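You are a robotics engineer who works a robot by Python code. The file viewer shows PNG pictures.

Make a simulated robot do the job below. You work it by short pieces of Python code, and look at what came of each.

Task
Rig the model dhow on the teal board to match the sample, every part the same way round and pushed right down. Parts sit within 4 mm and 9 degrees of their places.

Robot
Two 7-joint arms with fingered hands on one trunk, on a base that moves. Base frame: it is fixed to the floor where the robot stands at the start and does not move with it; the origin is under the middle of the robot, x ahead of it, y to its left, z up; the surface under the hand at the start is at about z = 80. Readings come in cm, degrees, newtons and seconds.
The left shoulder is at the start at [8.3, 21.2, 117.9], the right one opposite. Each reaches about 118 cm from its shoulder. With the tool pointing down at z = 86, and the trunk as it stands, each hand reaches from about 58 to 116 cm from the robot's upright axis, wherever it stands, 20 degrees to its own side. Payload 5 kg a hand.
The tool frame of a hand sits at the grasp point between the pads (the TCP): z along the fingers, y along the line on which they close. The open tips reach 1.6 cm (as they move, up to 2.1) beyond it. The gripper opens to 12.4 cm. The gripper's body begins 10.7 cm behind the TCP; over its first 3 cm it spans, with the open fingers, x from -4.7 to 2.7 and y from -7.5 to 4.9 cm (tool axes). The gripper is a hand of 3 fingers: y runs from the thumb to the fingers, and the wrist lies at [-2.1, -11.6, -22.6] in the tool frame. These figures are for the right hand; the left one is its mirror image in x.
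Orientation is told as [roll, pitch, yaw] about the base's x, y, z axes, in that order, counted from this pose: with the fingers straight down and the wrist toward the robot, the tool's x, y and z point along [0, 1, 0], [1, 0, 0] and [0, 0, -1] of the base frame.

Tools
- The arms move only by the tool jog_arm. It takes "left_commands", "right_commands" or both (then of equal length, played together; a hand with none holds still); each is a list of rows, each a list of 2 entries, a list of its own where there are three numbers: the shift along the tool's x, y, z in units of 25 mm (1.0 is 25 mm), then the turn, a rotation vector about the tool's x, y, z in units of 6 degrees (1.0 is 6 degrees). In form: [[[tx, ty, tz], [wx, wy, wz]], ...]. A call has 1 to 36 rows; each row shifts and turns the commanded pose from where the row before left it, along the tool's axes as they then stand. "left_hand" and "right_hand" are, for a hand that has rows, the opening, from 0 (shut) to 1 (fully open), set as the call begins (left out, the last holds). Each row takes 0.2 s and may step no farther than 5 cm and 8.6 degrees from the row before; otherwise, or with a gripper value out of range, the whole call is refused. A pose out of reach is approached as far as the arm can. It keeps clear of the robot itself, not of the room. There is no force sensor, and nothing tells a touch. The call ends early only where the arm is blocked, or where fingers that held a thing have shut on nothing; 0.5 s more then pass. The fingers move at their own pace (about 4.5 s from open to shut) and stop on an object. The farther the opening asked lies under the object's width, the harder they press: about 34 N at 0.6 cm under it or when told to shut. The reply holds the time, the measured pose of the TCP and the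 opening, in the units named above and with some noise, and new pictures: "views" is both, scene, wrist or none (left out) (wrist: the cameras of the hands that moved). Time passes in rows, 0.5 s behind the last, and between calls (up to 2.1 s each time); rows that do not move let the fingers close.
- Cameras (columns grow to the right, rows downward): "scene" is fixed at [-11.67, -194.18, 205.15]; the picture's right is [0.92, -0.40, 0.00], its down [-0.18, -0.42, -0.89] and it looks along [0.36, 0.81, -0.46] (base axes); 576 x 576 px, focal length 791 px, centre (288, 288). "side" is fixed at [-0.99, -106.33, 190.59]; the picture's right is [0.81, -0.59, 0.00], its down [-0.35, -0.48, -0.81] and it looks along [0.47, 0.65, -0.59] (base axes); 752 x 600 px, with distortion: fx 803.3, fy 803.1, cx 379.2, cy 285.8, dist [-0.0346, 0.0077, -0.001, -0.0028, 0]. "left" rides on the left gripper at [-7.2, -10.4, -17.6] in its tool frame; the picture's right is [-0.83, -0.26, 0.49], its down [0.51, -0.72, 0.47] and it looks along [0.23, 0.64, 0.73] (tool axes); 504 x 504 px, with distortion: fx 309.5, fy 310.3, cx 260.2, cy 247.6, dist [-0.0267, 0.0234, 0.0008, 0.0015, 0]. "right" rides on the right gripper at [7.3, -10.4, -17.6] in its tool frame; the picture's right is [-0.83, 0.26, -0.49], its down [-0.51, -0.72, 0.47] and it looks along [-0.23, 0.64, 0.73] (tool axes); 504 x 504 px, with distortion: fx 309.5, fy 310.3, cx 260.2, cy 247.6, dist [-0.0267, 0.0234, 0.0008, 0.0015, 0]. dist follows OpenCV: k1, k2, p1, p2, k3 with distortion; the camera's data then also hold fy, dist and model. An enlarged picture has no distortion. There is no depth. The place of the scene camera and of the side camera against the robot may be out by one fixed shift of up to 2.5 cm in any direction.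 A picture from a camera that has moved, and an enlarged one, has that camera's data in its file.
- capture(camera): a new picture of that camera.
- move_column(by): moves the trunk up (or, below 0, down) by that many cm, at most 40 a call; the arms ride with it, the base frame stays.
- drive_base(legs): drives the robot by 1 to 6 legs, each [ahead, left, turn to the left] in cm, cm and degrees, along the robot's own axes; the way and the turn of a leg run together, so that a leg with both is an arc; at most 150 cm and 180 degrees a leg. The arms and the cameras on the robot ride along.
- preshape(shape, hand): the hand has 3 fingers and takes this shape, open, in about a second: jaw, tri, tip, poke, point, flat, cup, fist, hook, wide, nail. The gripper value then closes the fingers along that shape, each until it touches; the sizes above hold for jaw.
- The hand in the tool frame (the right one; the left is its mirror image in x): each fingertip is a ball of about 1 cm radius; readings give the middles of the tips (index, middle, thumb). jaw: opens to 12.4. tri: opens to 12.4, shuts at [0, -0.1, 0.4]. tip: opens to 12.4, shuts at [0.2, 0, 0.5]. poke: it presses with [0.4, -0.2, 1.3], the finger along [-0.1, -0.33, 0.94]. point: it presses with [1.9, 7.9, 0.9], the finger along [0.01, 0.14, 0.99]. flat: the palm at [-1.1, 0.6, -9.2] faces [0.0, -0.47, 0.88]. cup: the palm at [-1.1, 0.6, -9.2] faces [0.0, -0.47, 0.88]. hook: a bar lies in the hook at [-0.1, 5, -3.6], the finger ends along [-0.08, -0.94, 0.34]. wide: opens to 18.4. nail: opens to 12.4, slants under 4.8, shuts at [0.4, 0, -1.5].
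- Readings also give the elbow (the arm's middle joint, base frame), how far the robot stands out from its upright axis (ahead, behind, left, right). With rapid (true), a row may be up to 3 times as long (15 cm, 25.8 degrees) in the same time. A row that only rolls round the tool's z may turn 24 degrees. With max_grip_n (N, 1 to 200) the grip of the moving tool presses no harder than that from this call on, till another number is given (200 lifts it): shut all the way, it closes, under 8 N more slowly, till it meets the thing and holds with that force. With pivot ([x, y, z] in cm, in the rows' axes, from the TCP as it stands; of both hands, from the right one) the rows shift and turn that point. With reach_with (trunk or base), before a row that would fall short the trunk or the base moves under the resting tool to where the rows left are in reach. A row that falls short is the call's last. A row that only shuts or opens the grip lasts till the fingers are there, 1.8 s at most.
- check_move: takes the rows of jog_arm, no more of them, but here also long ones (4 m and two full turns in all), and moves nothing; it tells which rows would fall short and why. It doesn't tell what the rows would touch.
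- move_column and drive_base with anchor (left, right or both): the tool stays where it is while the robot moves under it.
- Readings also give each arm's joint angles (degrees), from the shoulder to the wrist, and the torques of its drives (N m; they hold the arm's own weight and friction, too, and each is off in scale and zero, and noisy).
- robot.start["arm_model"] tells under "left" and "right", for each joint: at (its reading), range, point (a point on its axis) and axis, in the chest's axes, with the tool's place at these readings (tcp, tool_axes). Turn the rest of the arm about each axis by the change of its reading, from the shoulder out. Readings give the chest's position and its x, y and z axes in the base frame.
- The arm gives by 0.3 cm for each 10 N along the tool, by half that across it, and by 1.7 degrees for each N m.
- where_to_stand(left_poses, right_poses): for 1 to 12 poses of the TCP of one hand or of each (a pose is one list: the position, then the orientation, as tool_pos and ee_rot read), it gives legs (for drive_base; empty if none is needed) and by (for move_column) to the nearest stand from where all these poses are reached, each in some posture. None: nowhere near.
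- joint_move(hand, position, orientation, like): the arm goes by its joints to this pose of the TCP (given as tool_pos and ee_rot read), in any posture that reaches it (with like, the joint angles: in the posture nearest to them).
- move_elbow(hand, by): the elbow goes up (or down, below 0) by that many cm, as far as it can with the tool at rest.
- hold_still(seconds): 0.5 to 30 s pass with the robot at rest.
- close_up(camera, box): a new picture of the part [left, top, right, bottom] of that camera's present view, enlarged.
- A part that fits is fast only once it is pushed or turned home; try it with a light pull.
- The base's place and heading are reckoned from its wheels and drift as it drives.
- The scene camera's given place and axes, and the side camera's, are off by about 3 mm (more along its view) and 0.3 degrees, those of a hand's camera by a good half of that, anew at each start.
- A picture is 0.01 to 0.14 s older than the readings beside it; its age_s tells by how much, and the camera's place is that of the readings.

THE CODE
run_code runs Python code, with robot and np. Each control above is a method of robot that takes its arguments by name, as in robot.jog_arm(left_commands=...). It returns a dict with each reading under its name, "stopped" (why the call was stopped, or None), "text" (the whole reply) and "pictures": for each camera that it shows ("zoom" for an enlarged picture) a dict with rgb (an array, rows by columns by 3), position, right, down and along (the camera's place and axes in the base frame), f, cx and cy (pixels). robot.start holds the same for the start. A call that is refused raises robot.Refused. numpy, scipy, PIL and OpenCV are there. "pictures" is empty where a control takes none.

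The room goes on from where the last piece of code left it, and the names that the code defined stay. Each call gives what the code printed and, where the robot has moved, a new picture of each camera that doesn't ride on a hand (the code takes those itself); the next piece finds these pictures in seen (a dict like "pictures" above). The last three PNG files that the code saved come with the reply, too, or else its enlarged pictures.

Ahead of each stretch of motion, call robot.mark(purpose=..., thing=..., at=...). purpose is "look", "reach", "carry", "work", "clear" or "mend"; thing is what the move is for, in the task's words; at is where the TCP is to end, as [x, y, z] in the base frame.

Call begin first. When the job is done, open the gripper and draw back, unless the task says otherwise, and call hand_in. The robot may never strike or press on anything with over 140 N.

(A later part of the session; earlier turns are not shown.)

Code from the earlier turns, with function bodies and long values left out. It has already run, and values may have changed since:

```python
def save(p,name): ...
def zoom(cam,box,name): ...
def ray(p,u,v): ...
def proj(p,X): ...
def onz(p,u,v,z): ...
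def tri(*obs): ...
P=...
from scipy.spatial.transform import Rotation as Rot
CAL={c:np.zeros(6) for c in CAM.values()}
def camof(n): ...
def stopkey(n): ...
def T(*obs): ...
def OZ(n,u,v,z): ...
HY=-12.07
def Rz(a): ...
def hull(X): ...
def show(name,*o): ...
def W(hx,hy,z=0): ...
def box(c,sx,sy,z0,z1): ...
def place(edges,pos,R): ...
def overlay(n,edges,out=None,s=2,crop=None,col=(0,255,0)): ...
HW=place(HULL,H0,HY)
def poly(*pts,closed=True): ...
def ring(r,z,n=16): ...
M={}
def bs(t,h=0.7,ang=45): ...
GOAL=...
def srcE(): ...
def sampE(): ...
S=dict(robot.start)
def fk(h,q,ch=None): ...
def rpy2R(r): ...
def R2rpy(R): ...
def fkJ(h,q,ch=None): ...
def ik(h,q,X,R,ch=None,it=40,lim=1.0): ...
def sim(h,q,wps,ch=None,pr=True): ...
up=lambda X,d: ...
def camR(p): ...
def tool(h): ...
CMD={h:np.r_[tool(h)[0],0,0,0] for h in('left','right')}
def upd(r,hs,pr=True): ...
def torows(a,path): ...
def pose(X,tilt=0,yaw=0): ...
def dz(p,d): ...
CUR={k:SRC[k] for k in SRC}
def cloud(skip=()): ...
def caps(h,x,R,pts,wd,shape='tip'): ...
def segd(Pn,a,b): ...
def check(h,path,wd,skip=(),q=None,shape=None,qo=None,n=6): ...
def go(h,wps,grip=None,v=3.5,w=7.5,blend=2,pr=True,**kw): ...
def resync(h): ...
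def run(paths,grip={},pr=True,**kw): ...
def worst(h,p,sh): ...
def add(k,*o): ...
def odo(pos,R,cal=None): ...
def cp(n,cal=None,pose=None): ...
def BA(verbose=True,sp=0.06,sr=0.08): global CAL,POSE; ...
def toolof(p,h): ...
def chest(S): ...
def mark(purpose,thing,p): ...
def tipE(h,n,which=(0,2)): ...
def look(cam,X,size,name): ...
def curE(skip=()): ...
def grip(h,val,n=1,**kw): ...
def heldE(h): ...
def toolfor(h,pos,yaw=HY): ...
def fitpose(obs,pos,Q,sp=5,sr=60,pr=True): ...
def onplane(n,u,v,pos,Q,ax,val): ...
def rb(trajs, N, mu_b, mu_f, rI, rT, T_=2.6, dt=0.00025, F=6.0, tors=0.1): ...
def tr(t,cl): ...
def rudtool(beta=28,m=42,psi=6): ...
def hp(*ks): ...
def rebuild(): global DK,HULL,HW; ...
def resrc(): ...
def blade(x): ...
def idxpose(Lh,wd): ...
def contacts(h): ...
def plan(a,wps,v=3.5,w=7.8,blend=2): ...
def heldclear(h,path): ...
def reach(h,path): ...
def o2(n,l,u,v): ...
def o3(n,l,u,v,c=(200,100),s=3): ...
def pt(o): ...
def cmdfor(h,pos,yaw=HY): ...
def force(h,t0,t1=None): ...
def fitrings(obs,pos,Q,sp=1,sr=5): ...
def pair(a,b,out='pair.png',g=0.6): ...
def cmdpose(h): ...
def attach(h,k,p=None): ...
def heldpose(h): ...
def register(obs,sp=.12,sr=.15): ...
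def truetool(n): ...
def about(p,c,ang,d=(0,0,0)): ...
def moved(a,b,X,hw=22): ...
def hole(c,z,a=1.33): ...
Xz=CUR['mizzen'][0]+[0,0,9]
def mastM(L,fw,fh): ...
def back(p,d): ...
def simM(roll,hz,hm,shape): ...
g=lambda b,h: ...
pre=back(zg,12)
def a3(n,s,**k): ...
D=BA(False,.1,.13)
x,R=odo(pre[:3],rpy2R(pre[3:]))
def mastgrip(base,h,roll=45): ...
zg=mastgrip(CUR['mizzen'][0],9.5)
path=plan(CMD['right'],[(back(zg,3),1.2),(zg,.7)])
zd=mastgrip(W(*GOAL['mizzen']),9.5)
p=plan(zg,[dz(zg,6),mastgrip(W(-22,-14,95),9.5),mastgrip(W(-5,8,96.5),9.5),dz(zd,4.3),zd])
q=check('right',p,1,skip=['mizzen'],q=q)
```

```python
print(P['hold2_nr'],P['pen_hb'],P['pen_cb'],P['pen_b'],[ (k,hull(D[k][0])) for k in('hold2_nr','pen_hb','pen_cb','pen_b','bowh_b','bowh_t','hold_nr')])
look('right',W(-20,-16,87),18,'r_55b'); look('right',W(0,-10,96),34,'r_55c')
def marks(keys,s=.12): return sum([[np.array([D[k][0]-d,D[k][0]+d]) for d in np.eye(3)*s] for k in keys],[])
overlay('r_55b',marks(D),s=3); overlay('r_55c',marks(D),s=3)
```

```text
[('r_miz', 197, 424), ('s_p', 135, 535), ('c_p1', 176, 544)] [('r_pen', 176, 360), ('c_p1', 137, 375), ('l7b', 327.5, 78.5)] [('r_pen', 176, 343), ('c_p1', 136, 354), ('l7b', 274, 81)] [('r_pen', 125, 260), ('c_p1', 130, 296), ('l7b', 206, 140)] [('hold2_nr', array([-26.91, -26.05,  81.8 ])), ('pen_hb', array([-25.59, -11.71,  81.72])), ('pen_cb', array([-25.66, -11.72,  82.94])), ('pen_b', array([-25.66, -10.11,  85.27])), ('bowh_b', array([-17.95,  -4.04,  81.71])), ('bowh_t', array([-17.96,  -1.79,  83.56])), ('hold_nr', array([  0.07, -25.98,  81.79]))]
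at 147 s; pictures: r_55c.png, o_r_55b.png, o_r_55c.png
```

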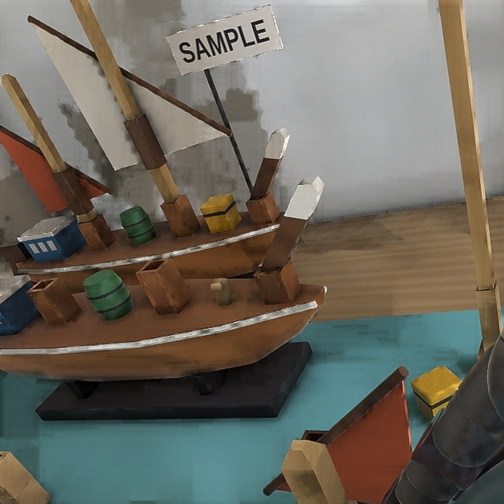

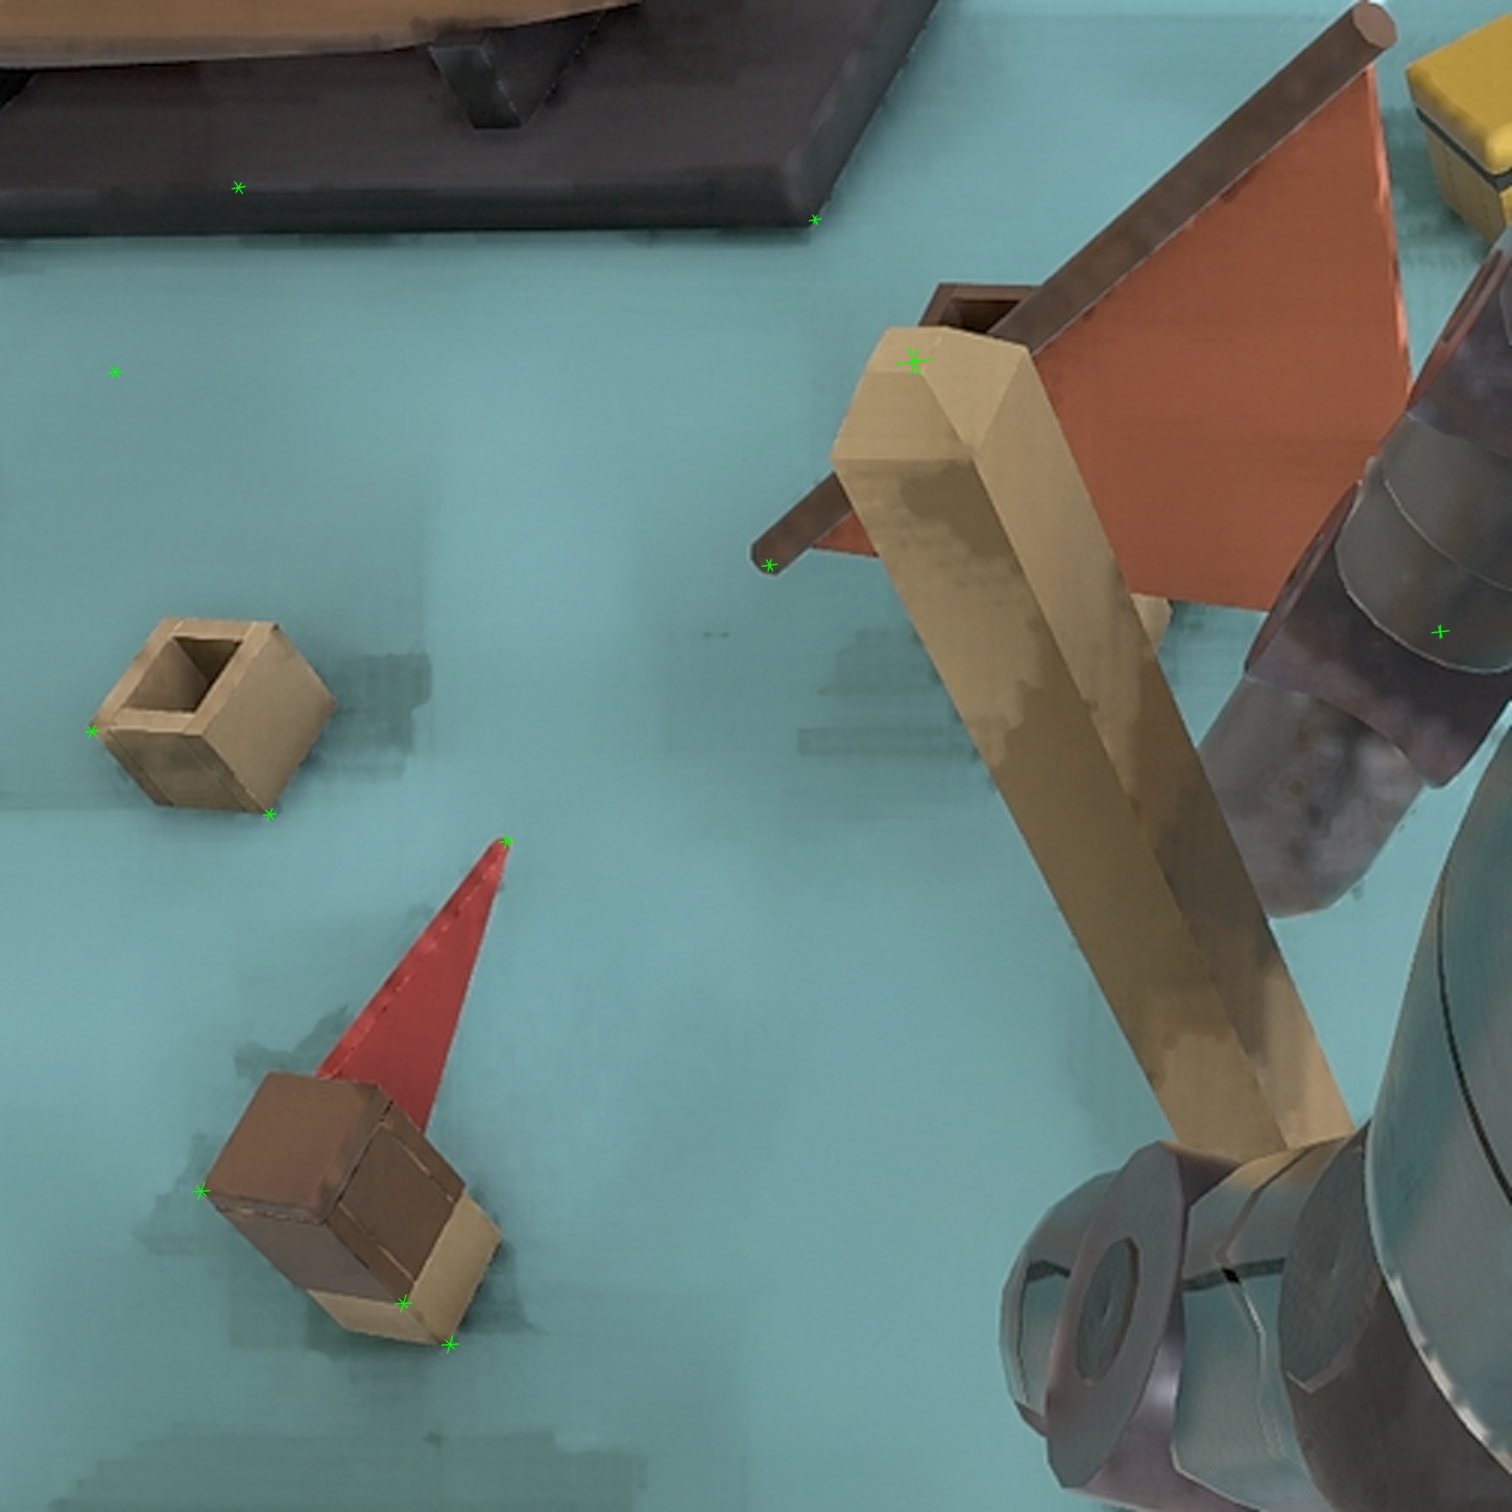

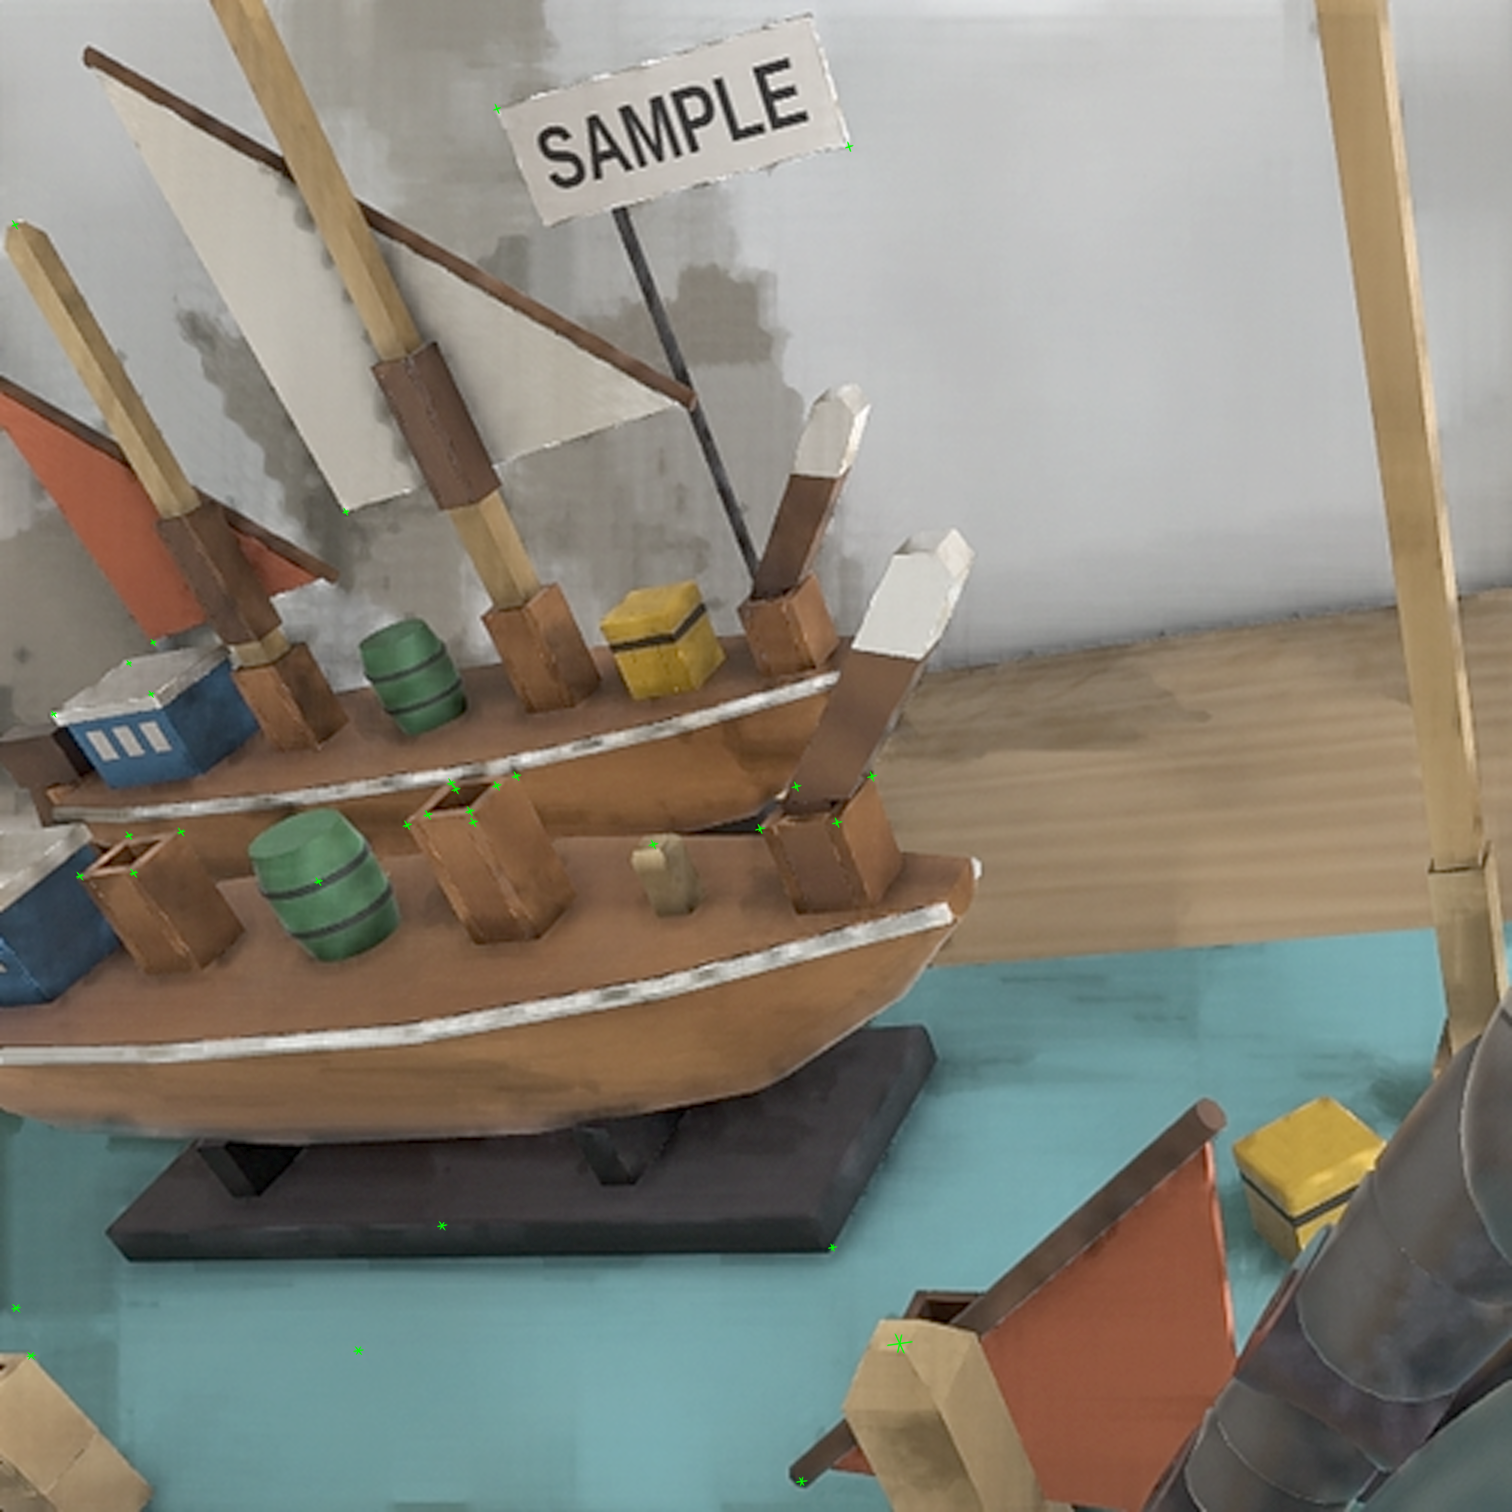

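```python
grip('right',0,max_grip_n=10,pr=False)
if S['right_width']>1.3: grip('right',0,pr=False)
print(S['right_width'],S['right_fingertips'])
look('right',zg[:3]+[0,0,1.5],13,'r_56'); overlay('r_56',place(M['mizzen'],*CUR['mizzen'])+tipE('right','r_56'),s=2)
look('side',zg[:3],14,'s_56'); pair('s_55','s_56')
```

```text
0.7 [[0.26, 1.22, 0.53], [-1.3, -0.56, -6.44], [0.01, -1.26, 0.35]]
at 148 s; pictures: scene, side, r_56.png, o_r_56.png, s_56.png
```

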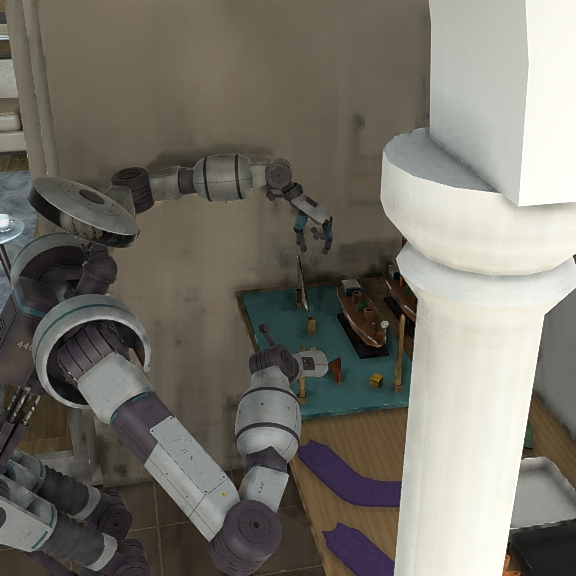

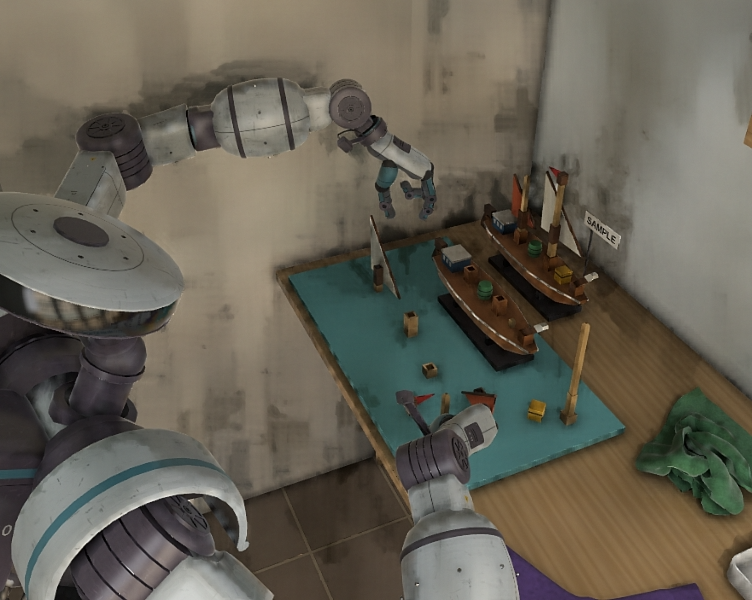

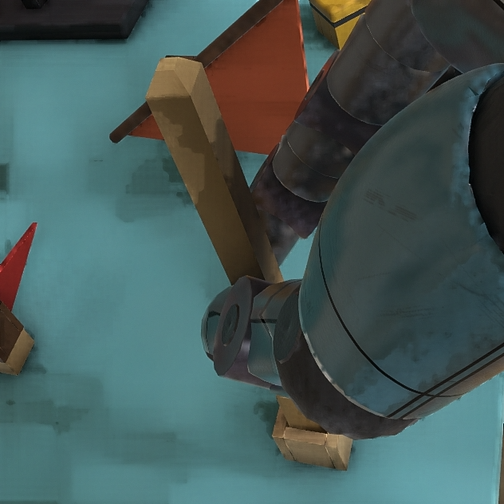

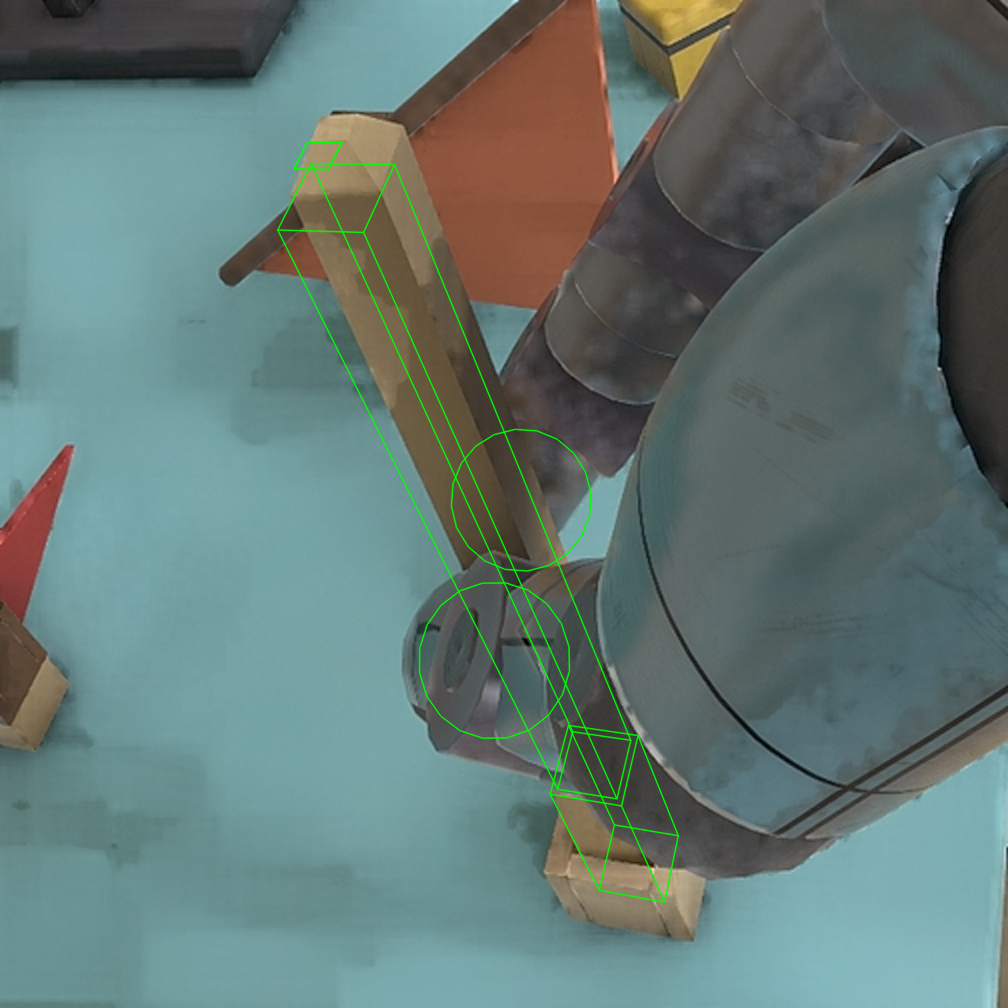

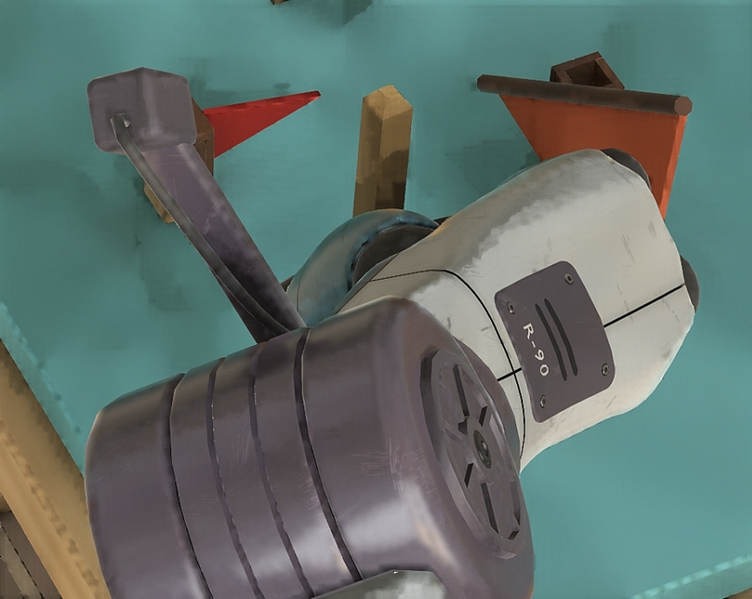

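```python
attach('right','mizzen',(CUR['mizzen'][0],Rz(HY)@Rot.from_euler('y',1.1,degrees=True).as_matrix()))
zd=toolfor('right',W(*GOAL['mizzen'])); print(zd)
hov=dz(zd,3.3+1.2)
wps=[(dz(zg,3),0.8),dz(zg,6),mastgrip(W(-22,-15,95),9.5),mastgrip(W(-5,7,96.5),9.5),(dz(hov,1.2),2.5),(hov,1)]
path=plan(CMD['right'],wps,v=3); check('right',path,1,skip=['mizzen']); heldclear('right',path); assert reach('right',path)
mark('carry','mizzen mast',zd)
run({'right':path})
X=W(0.06,12,95)
look('left',X,12,'l_57'); look('side',X,14,'s_57'); look('right',CMD['right'][:3]+[0,0,1],14,'r_57')
for n in('l_57','s_57','r_57'): overlay(n,heldE('right')+HW,s=2)
```

```text
held [-6.52 -0.1   7.05] at hull [-25.78 -24.86  81.8 ] tilt [0.  1.1 0. ]
[ 95.22  -4.05  99.47  45.    -1.1  -12.  ]
rows 25 ikerr 0.01 q [100   5 -54  73  35 -61  83] elb [ 53. -50. 103.] [('otherarm', (5.8, 'thumb1', 22)), ('red', (6.3, 'idx0', 0)), ('table', (6.7, 'elbow', 11)), ('hull', (9.5, 'thumb', 24)), ('cabin', (10.2, 'thumb', 24)), ('barrel', (10.5, 'thumb', 24))]
held clear [('hull', (1.3, 24)), ('cabin', (3.5, 24)), ('barrel', (3.6, 20)), ('red', (7.9, 8))]
every row is in reach
right stopped None t 153.8 cmd [ 95.22  -4.05 103.97  45.    -1.1  -12.  ] 
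  cam-tool [ 95.11  -3.98 103.97] [ 44.76  -0.93 -11.7 ] read [95.14, -3.69, 104.03] [44.8, -0.8, -12.1] 
  w 0.7 tips [[0.26, 1.22, 0.53], [-1.27, -0.24, -7.04], [0.01, -1.26, 0.35]] 
  q [100.5, 4.9, -54.3, 72.5, 35.5, -61.0, 82.5] tq [51.72, -6.47, 14.42, 10.92, -0.96, 1.35, 0.62] elbow [53.23, -49.93, 102.74] hy -42.0 chest [6.04, -27.26, 118.88]
at 154 s; pictures: scene, side, o_l_57.png, o_s_57.png, o_r_57.png
```

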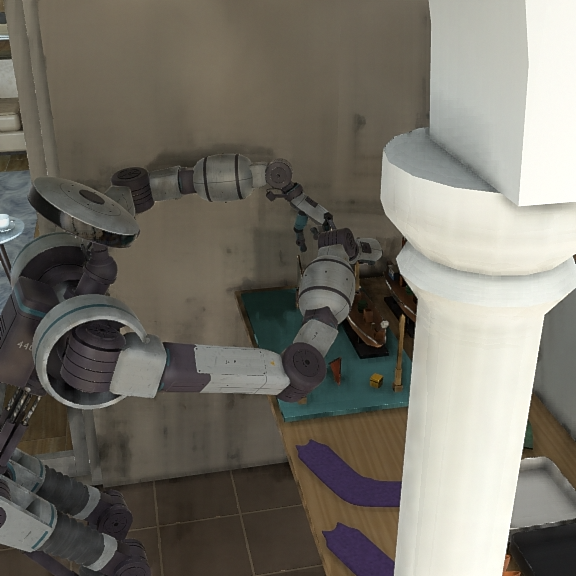

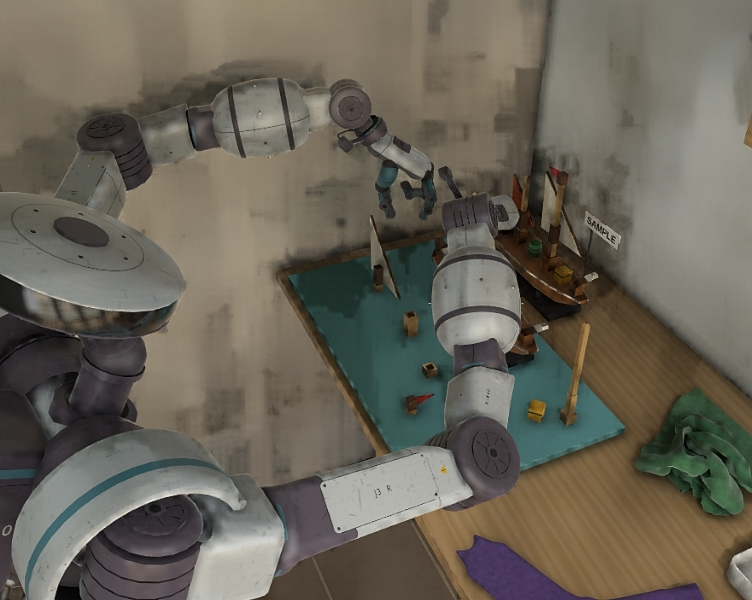

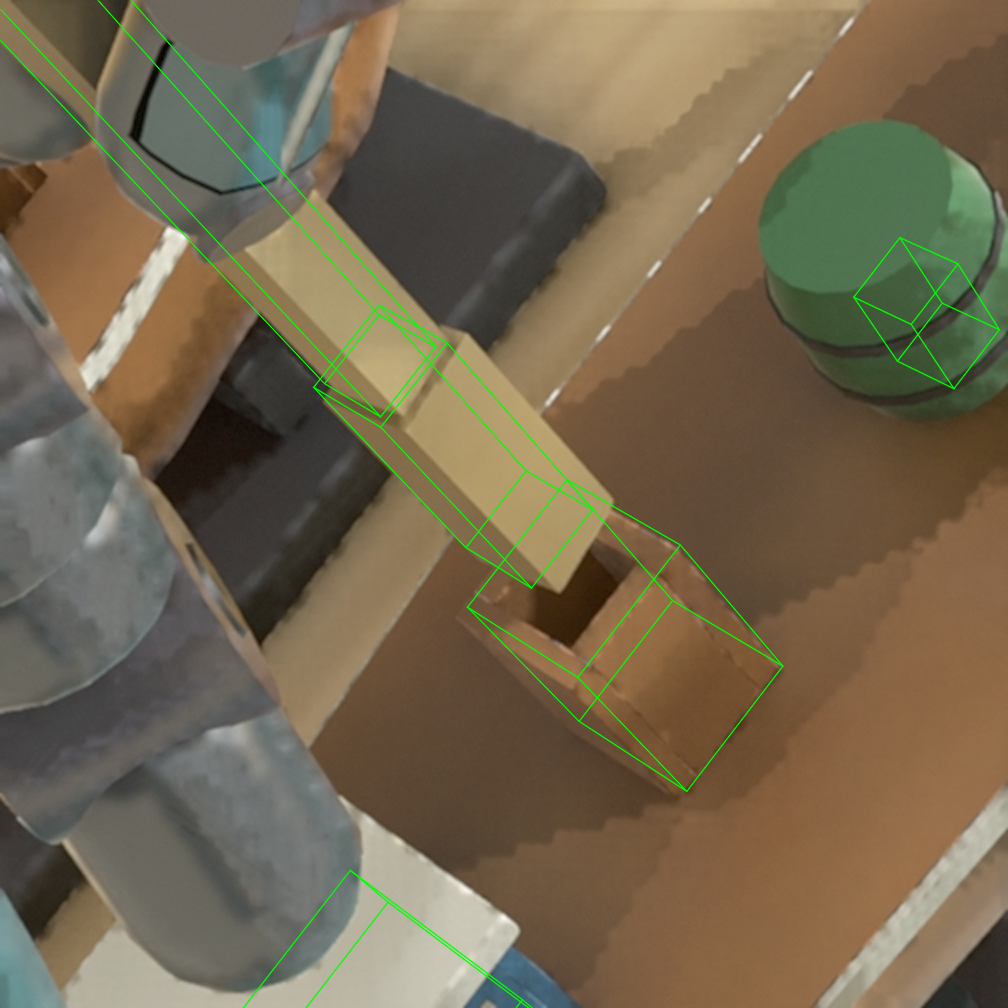

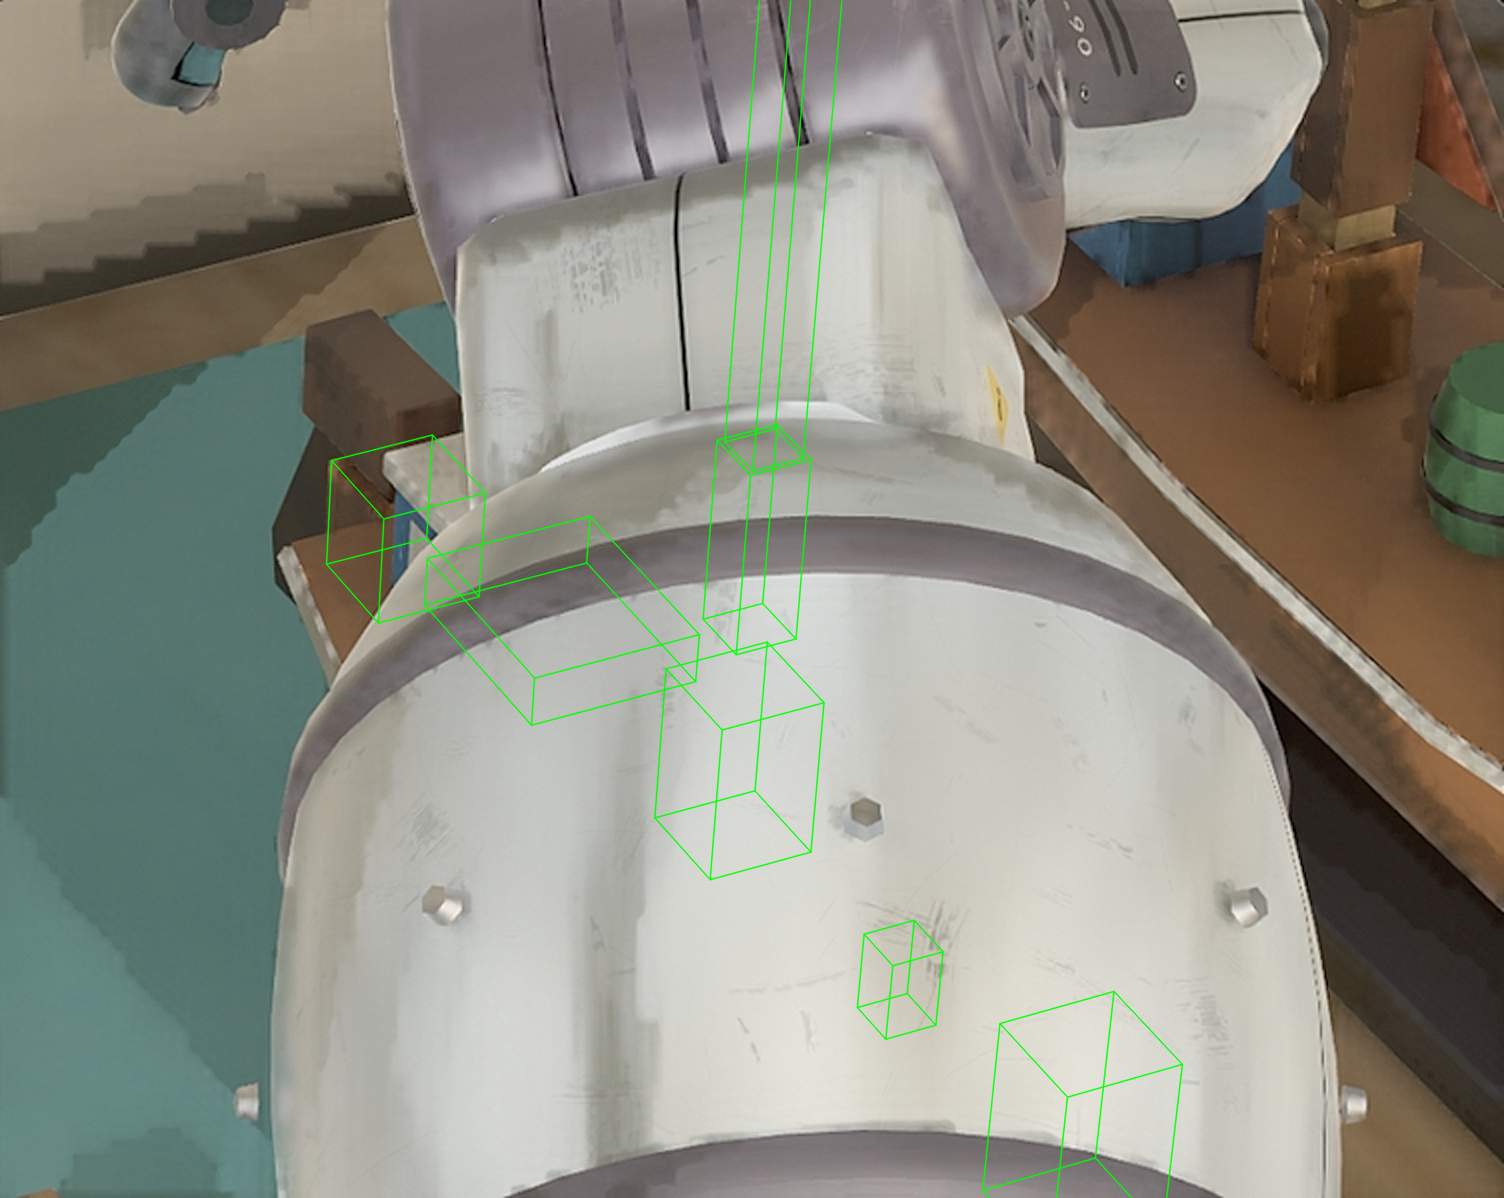

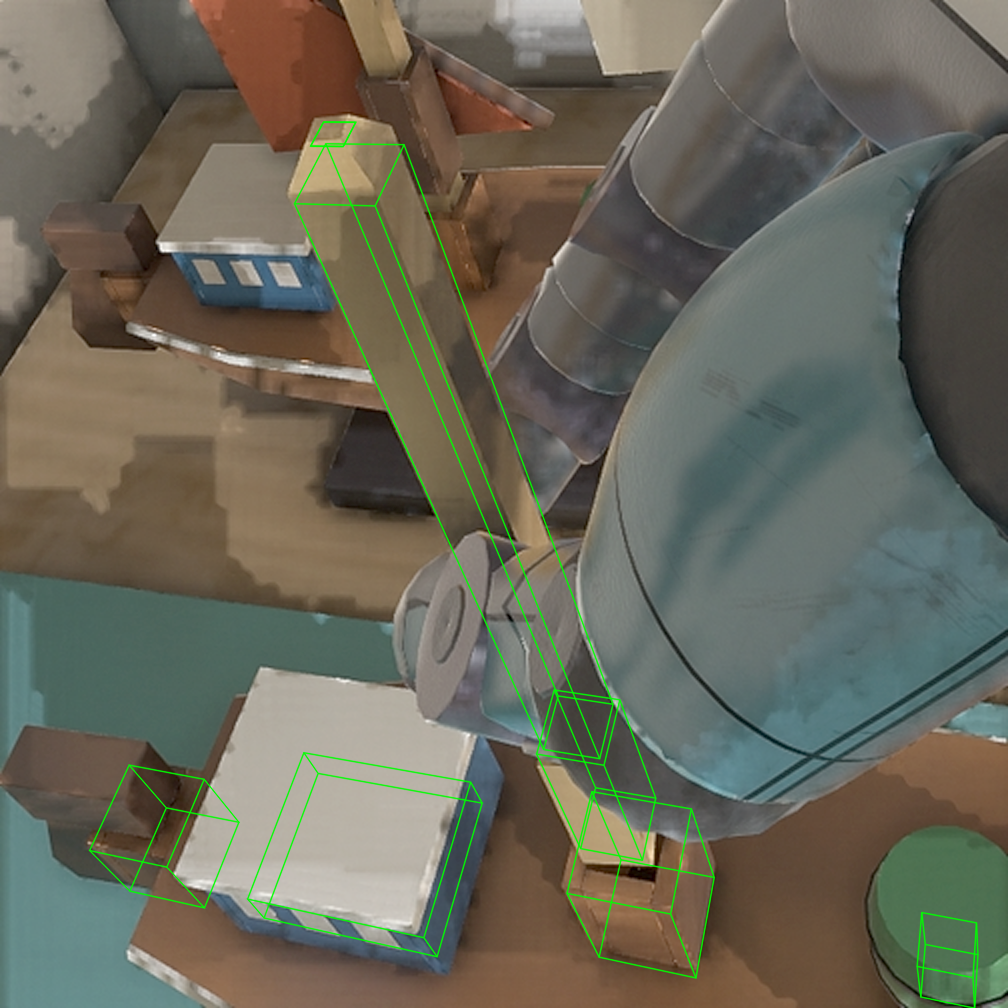

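```python
X=W(0.06,12,93.5)
look('left',X+[0,0,1],5,'l_58'); look('right',X,5,'r_58'); look('left',W(0,12,108),12,'l_58b')
overlay('l_58',[],s=5,crop=(150,120,400,400)); overlay('r_58',[],s=5,crop=(130,120,380,400)); overlay('l_58b',heldE('right'),s=2)
```

```text
at 154 s; pictures: o_l_58.png, o_r_58.png, o_l_58b.png
```

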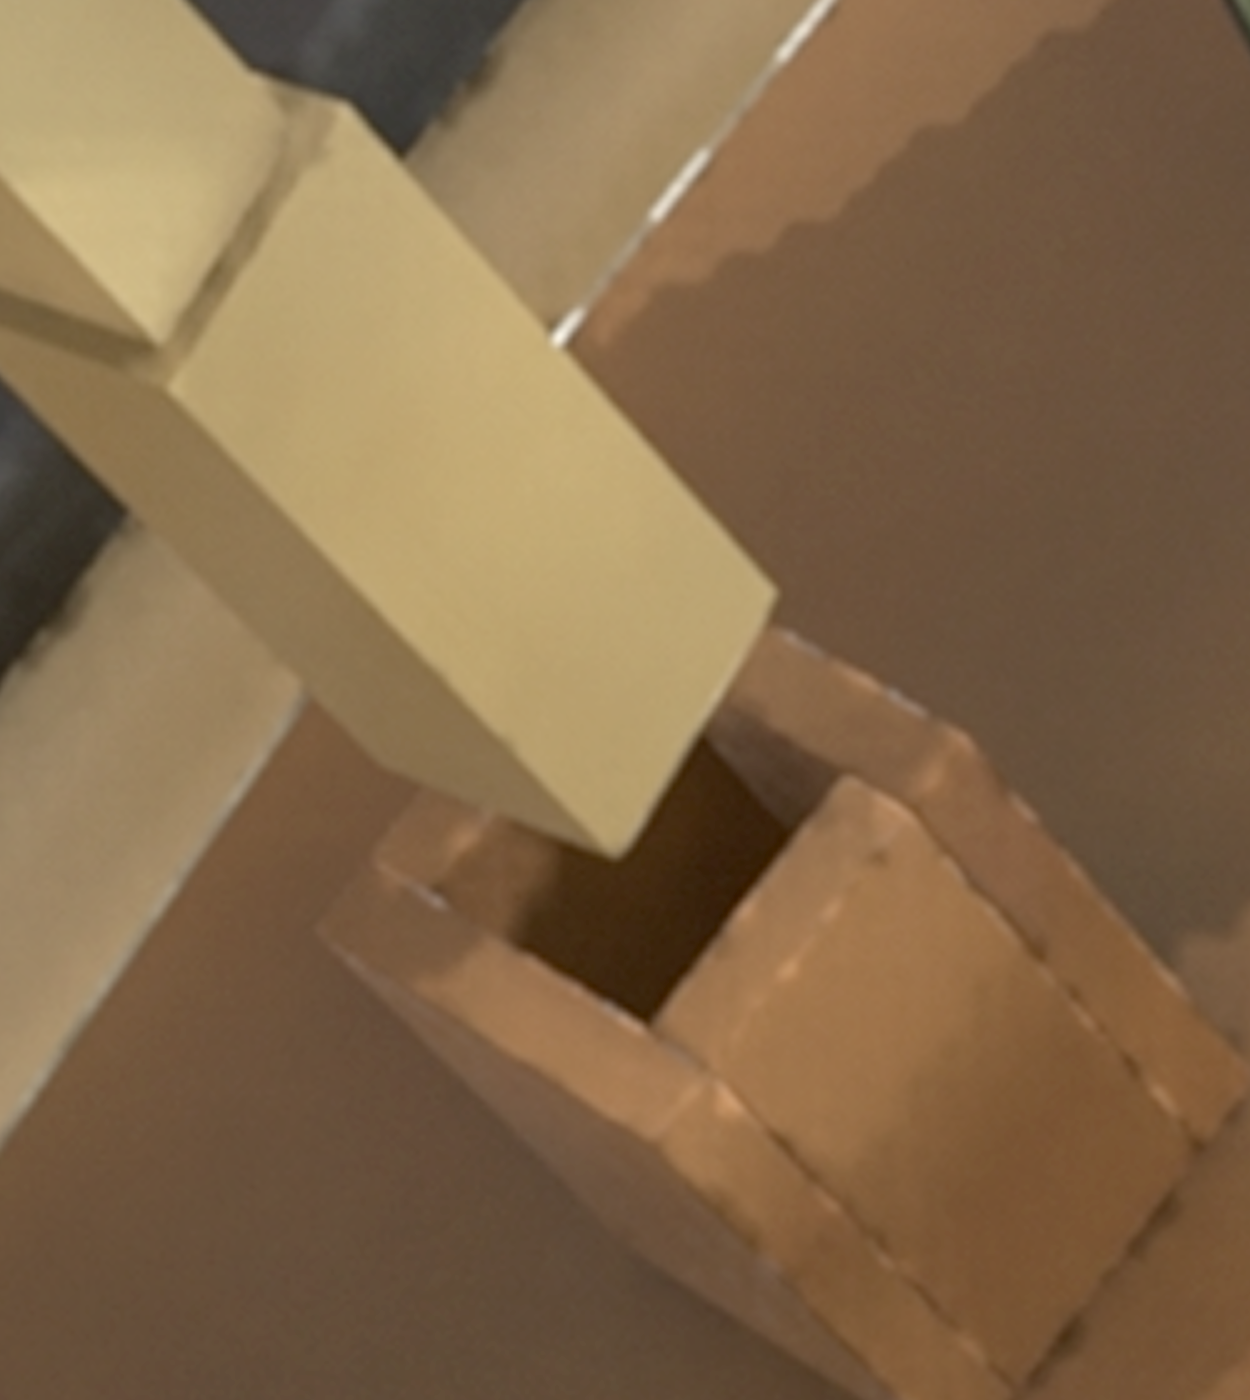

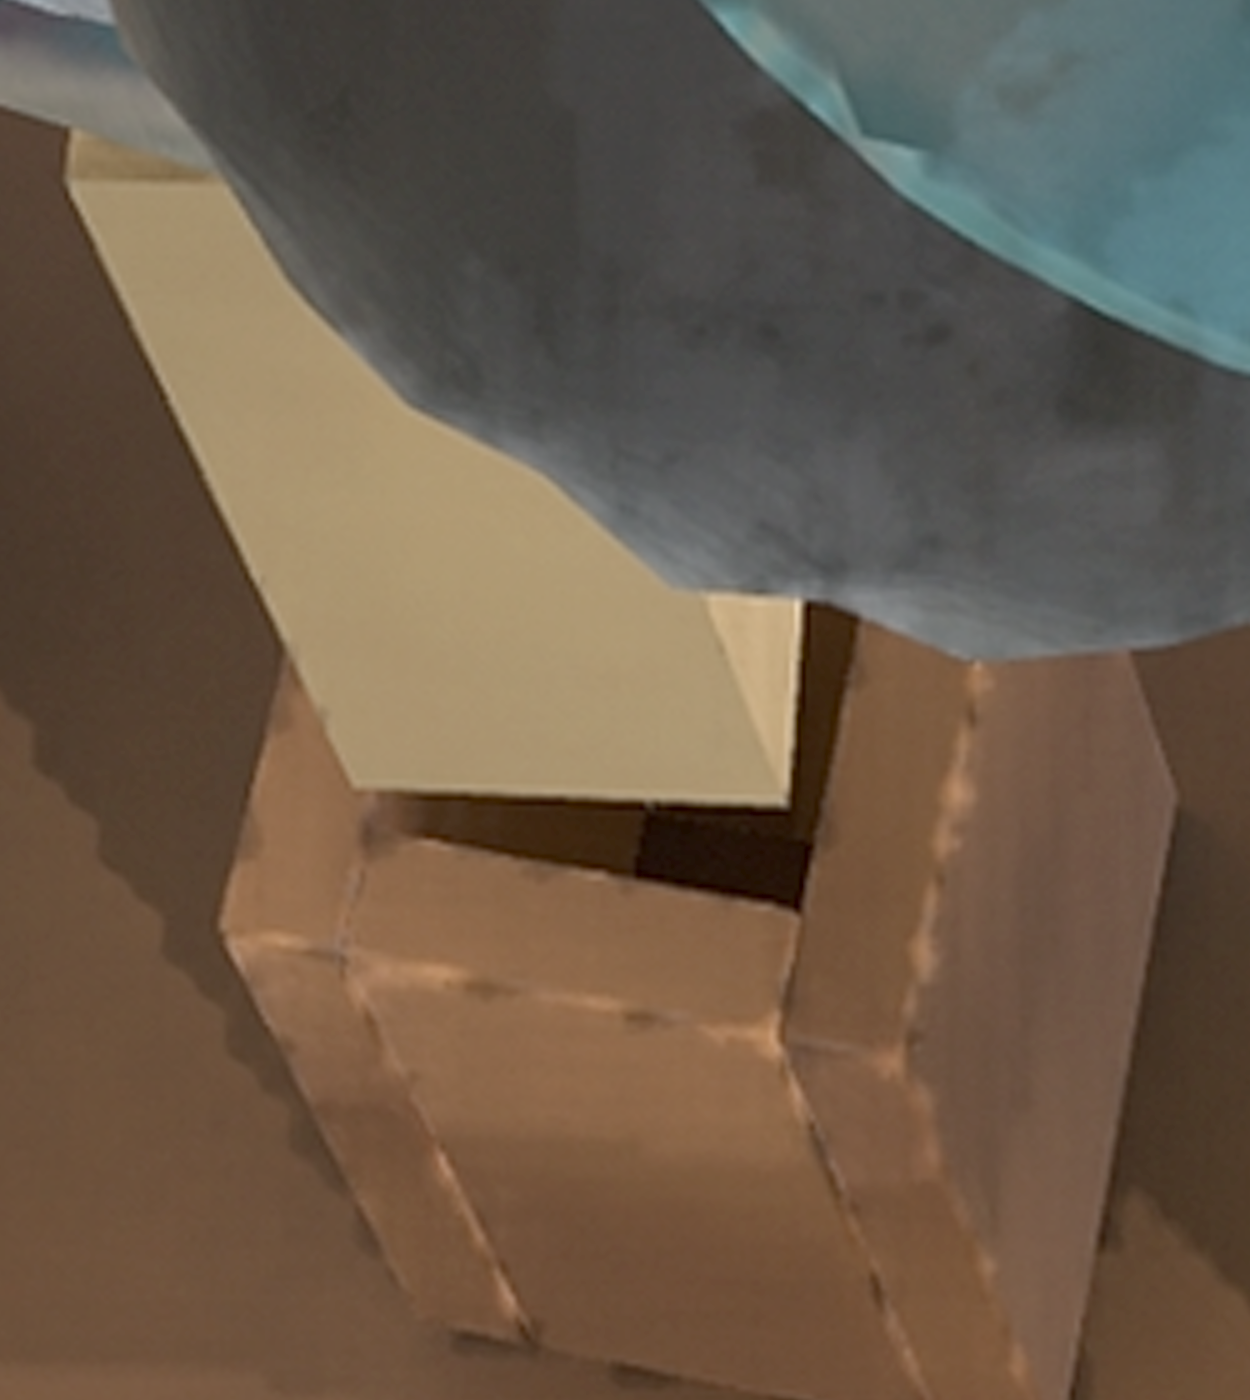

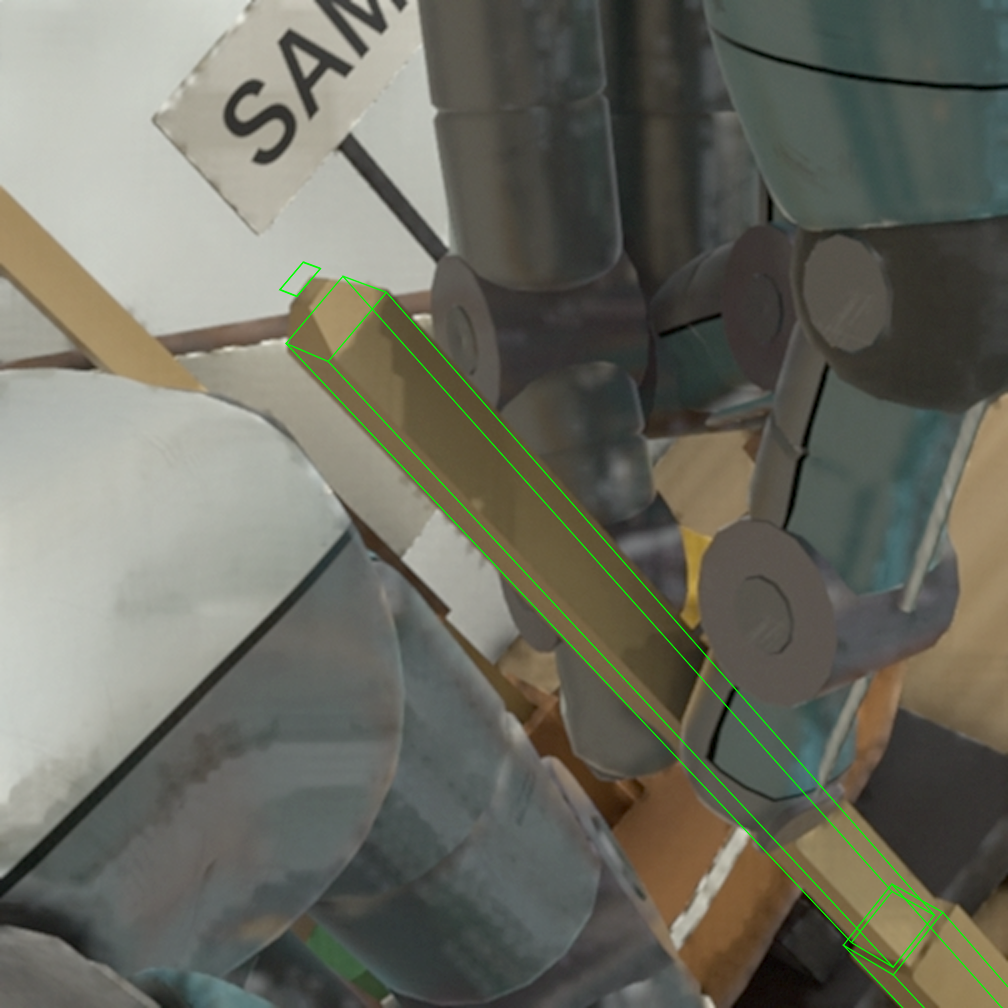

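```python
cz=GOAL['mizzen'][:2]; Hi=hole(cz,93.13,1.3); Ho=hole(cz,93.13,2.06)
L5=lambda X,u,v:o3('l_58',X,u,v,(150,120),5); R5=lambda X,u,v:o3('r_58',X,u,v,(130,120),5)
register([L5(Hi['ns'],648,1026),L5(Hi['nb'],843,773),L5(Ho['ns'],652,1143),L5(Ho['nb'],965,733),L5(Ho['fs'],318,932)]*3)
register([R5(Hi['ns'],370,830),R5(Hi['nb'],803,910),R5(Ho['ns'],224,935),R5(Ho['nb'],905,1060)]*3)
a=.6
obs=[L5((-a,a,0),620,860),L5((-a,-a,0),779,595),L5((a,a,0),385,766),L5((-a,a,3.8),170,388),L5((-a,-a,3.8),345,103),R5((-a,a,0),355,787),R5((-a,-a,0),790,808),R5((-a,a,3.8),68,182)]
for i,j in[(0,5),(1,6),(3,7)]: print(T((obs[i][0],)+obs[i][2:],(obs[j][0],)+obs[j][2:]))
top=[o2('r_57',(-.5,.5,16.8),289,190),o2('r_57',(-.5,-.5,16.8),372,193),o2('r_57',(.5,-.5,16.8),392,128),o2('l_58b',(-.5,.5,16.8),336,362),o2('l_58b',(-.5,-.5,16.8),389,293),o2('l_58b',(.5,.5,16.8),288,342)]
p1,Q1=fitpose(obs*2+top,*heldpose('right'),sp=.5,sr=8)
print(hull(p1),Rot.from_matrix(Rz(-HY)@Q1).as_euler('xyz',degrees=True))
```

```text
reg [ 0.04 -0.09 -0.06 -0.05  0.01 -0.07] [0.7 1.7 2.  3.  2.8 0.7 1.7 2.  3.  2.8 0.7 1.7 2.  3.  2.8]
reg [-0.03  0.02 -0.16 -0.02  0.08 -0.03] [2.9 2.2 2.9 3.3 2.9 2.2 2.9 3.3 2.9 2.2 2.9 3.3]
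(array([94.45, -3.12, 94.45]), [0.02, 0.02])
(array([94.37, -4.42, 94.44]), [0.01, 0.01])
(array([94.49, -3.1 , 98.26]), [0.02, 0.02])
shift [-0.38 -0.1   0.1 ] turn [-0.28  0.57  7.23] sd [0.02 0.01 0.03 0.09 0.13 0.82] px [2.2 3.2 3.1 2.  3.6 2.3 4.8 3.2 2.2 3.2 3.1 2.  3.6 2.3 4.8 3.2 5.2 0.9
 2.5 3.  4.4 3.8]
[-0.29 11.8  94.47] [-0.37  0.52  7.23]
at 154 s; pictures: none, as the robot has not moved
```

```python
Hi=hole(cz,93.13,1.38); Ho=hole(cz,93.13,2.12)
register([L5(Hi['ns'],648,1026),L5(Hi['nb'],843,773),L5(Ho['ns'],652,1143),L5(Ho['nb'],965,733),L5(Ho['fs'],318,932)]*3)
register([R5(Hi['ns'],370,830),R5(Hi['nb'],803,910),R5(Ho['ns'],224,935),R5(Ho['nb'],905,1060)]*3)
tt=lambda A,B: hull(T((A[0],)+A[2:],(B[0],)+B[2:])[0])
print(tt(L5(0,648,1026),R5(0,370,830)),tt(L5(0,843,773),R5(0,803,910)))
a=.645
obs=[L5((-a,a,0),620,860),L5((-a,-a,0),779,595),L5((a,a,0),385,766),L5((-a,a,3.8),170,388),L5((-a,-a,3.8),345,103),R5((-a,a,0),355,787),R5((-a,-a,0),790,808),R5((-a,a,3.8),68,182)]
print(tt(obs[0],obs[5]),tt(obs[1],obs[6]))
p1,Q1=fitpose(obs*2+top,*heldpose('right'),sp=.5,sr=8)
print(hull(p1),Rot.from_matrix(Rz(-HY)@Q1).as_euler('xyz',degrees=True))
M['mizzen']=mastM(17.35,1.29,3.8); M['main']=mastM(23.4,1.29,7.0)
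attach('right','mizzen',(p1,Q1)); zd=toolfor('right',W(*GOAL['mizzen'])); print(zd,CMD['right']); contacts('right')
```

```text
reg [-0.01 -0.07 -0.01 -0.04  0.01 -0.07] [1.  0.7 1.  1.4 1.3 1.  0.7 1.  1.4 1.3 1.  0.7 1.  1.4 1.3]
reg [-0.09  0.   -0.08 -0.01  0.09 -0.02] [0.6 1.  1.7 1.5 0.6 1.  1.7 1.5 0.6 1.  1.7 1.5]
[-0.65 12.66 93.17] [-0.61 11.29 93.12]
[-1.   12.35 94.45] [-0.82 11.06 94.44]
shift [-0.37 -0.11  0.09] turn [-0.34  0.64  7.23] sd [0.02 0.01 0.02 0.09 0.13 0.74] px [1.4 0.5 0.7 0.9 0.7 0.5 1.1 1.3 1.4 0.5 0.7 0.9 0.7 0.5 1.1 1.3 5.1 1.6
 2.8 2.5 3.8 4.8]
[-0.28 11.79 94.47] [-0.43  0.58  7.22]
held [-6.58 -0.43  6.85] at hull [-0.28 11.79 94.47] tilt [-0.5   0.52  7.23]
[ 95.45  -4.01  99.38  45.5   -1.62 -19.24] [ 95.22  -4.05 103.97  45.    -1.1  -12.  ]
tips in part frame [array([1.42, 0.11, 9.35]), array([-0.96, -6.11, 13.52]), array([-1.08,  0.12,  9.23])]
tool axes in part frame (cols)
 [[ 0.07  0.99  0.11]
 [ 0.7  -0.12  0.71]
 [ 0.71  0.03 -0.7 ]]
at 154 s; pictures: none, as the robot has not moved
```

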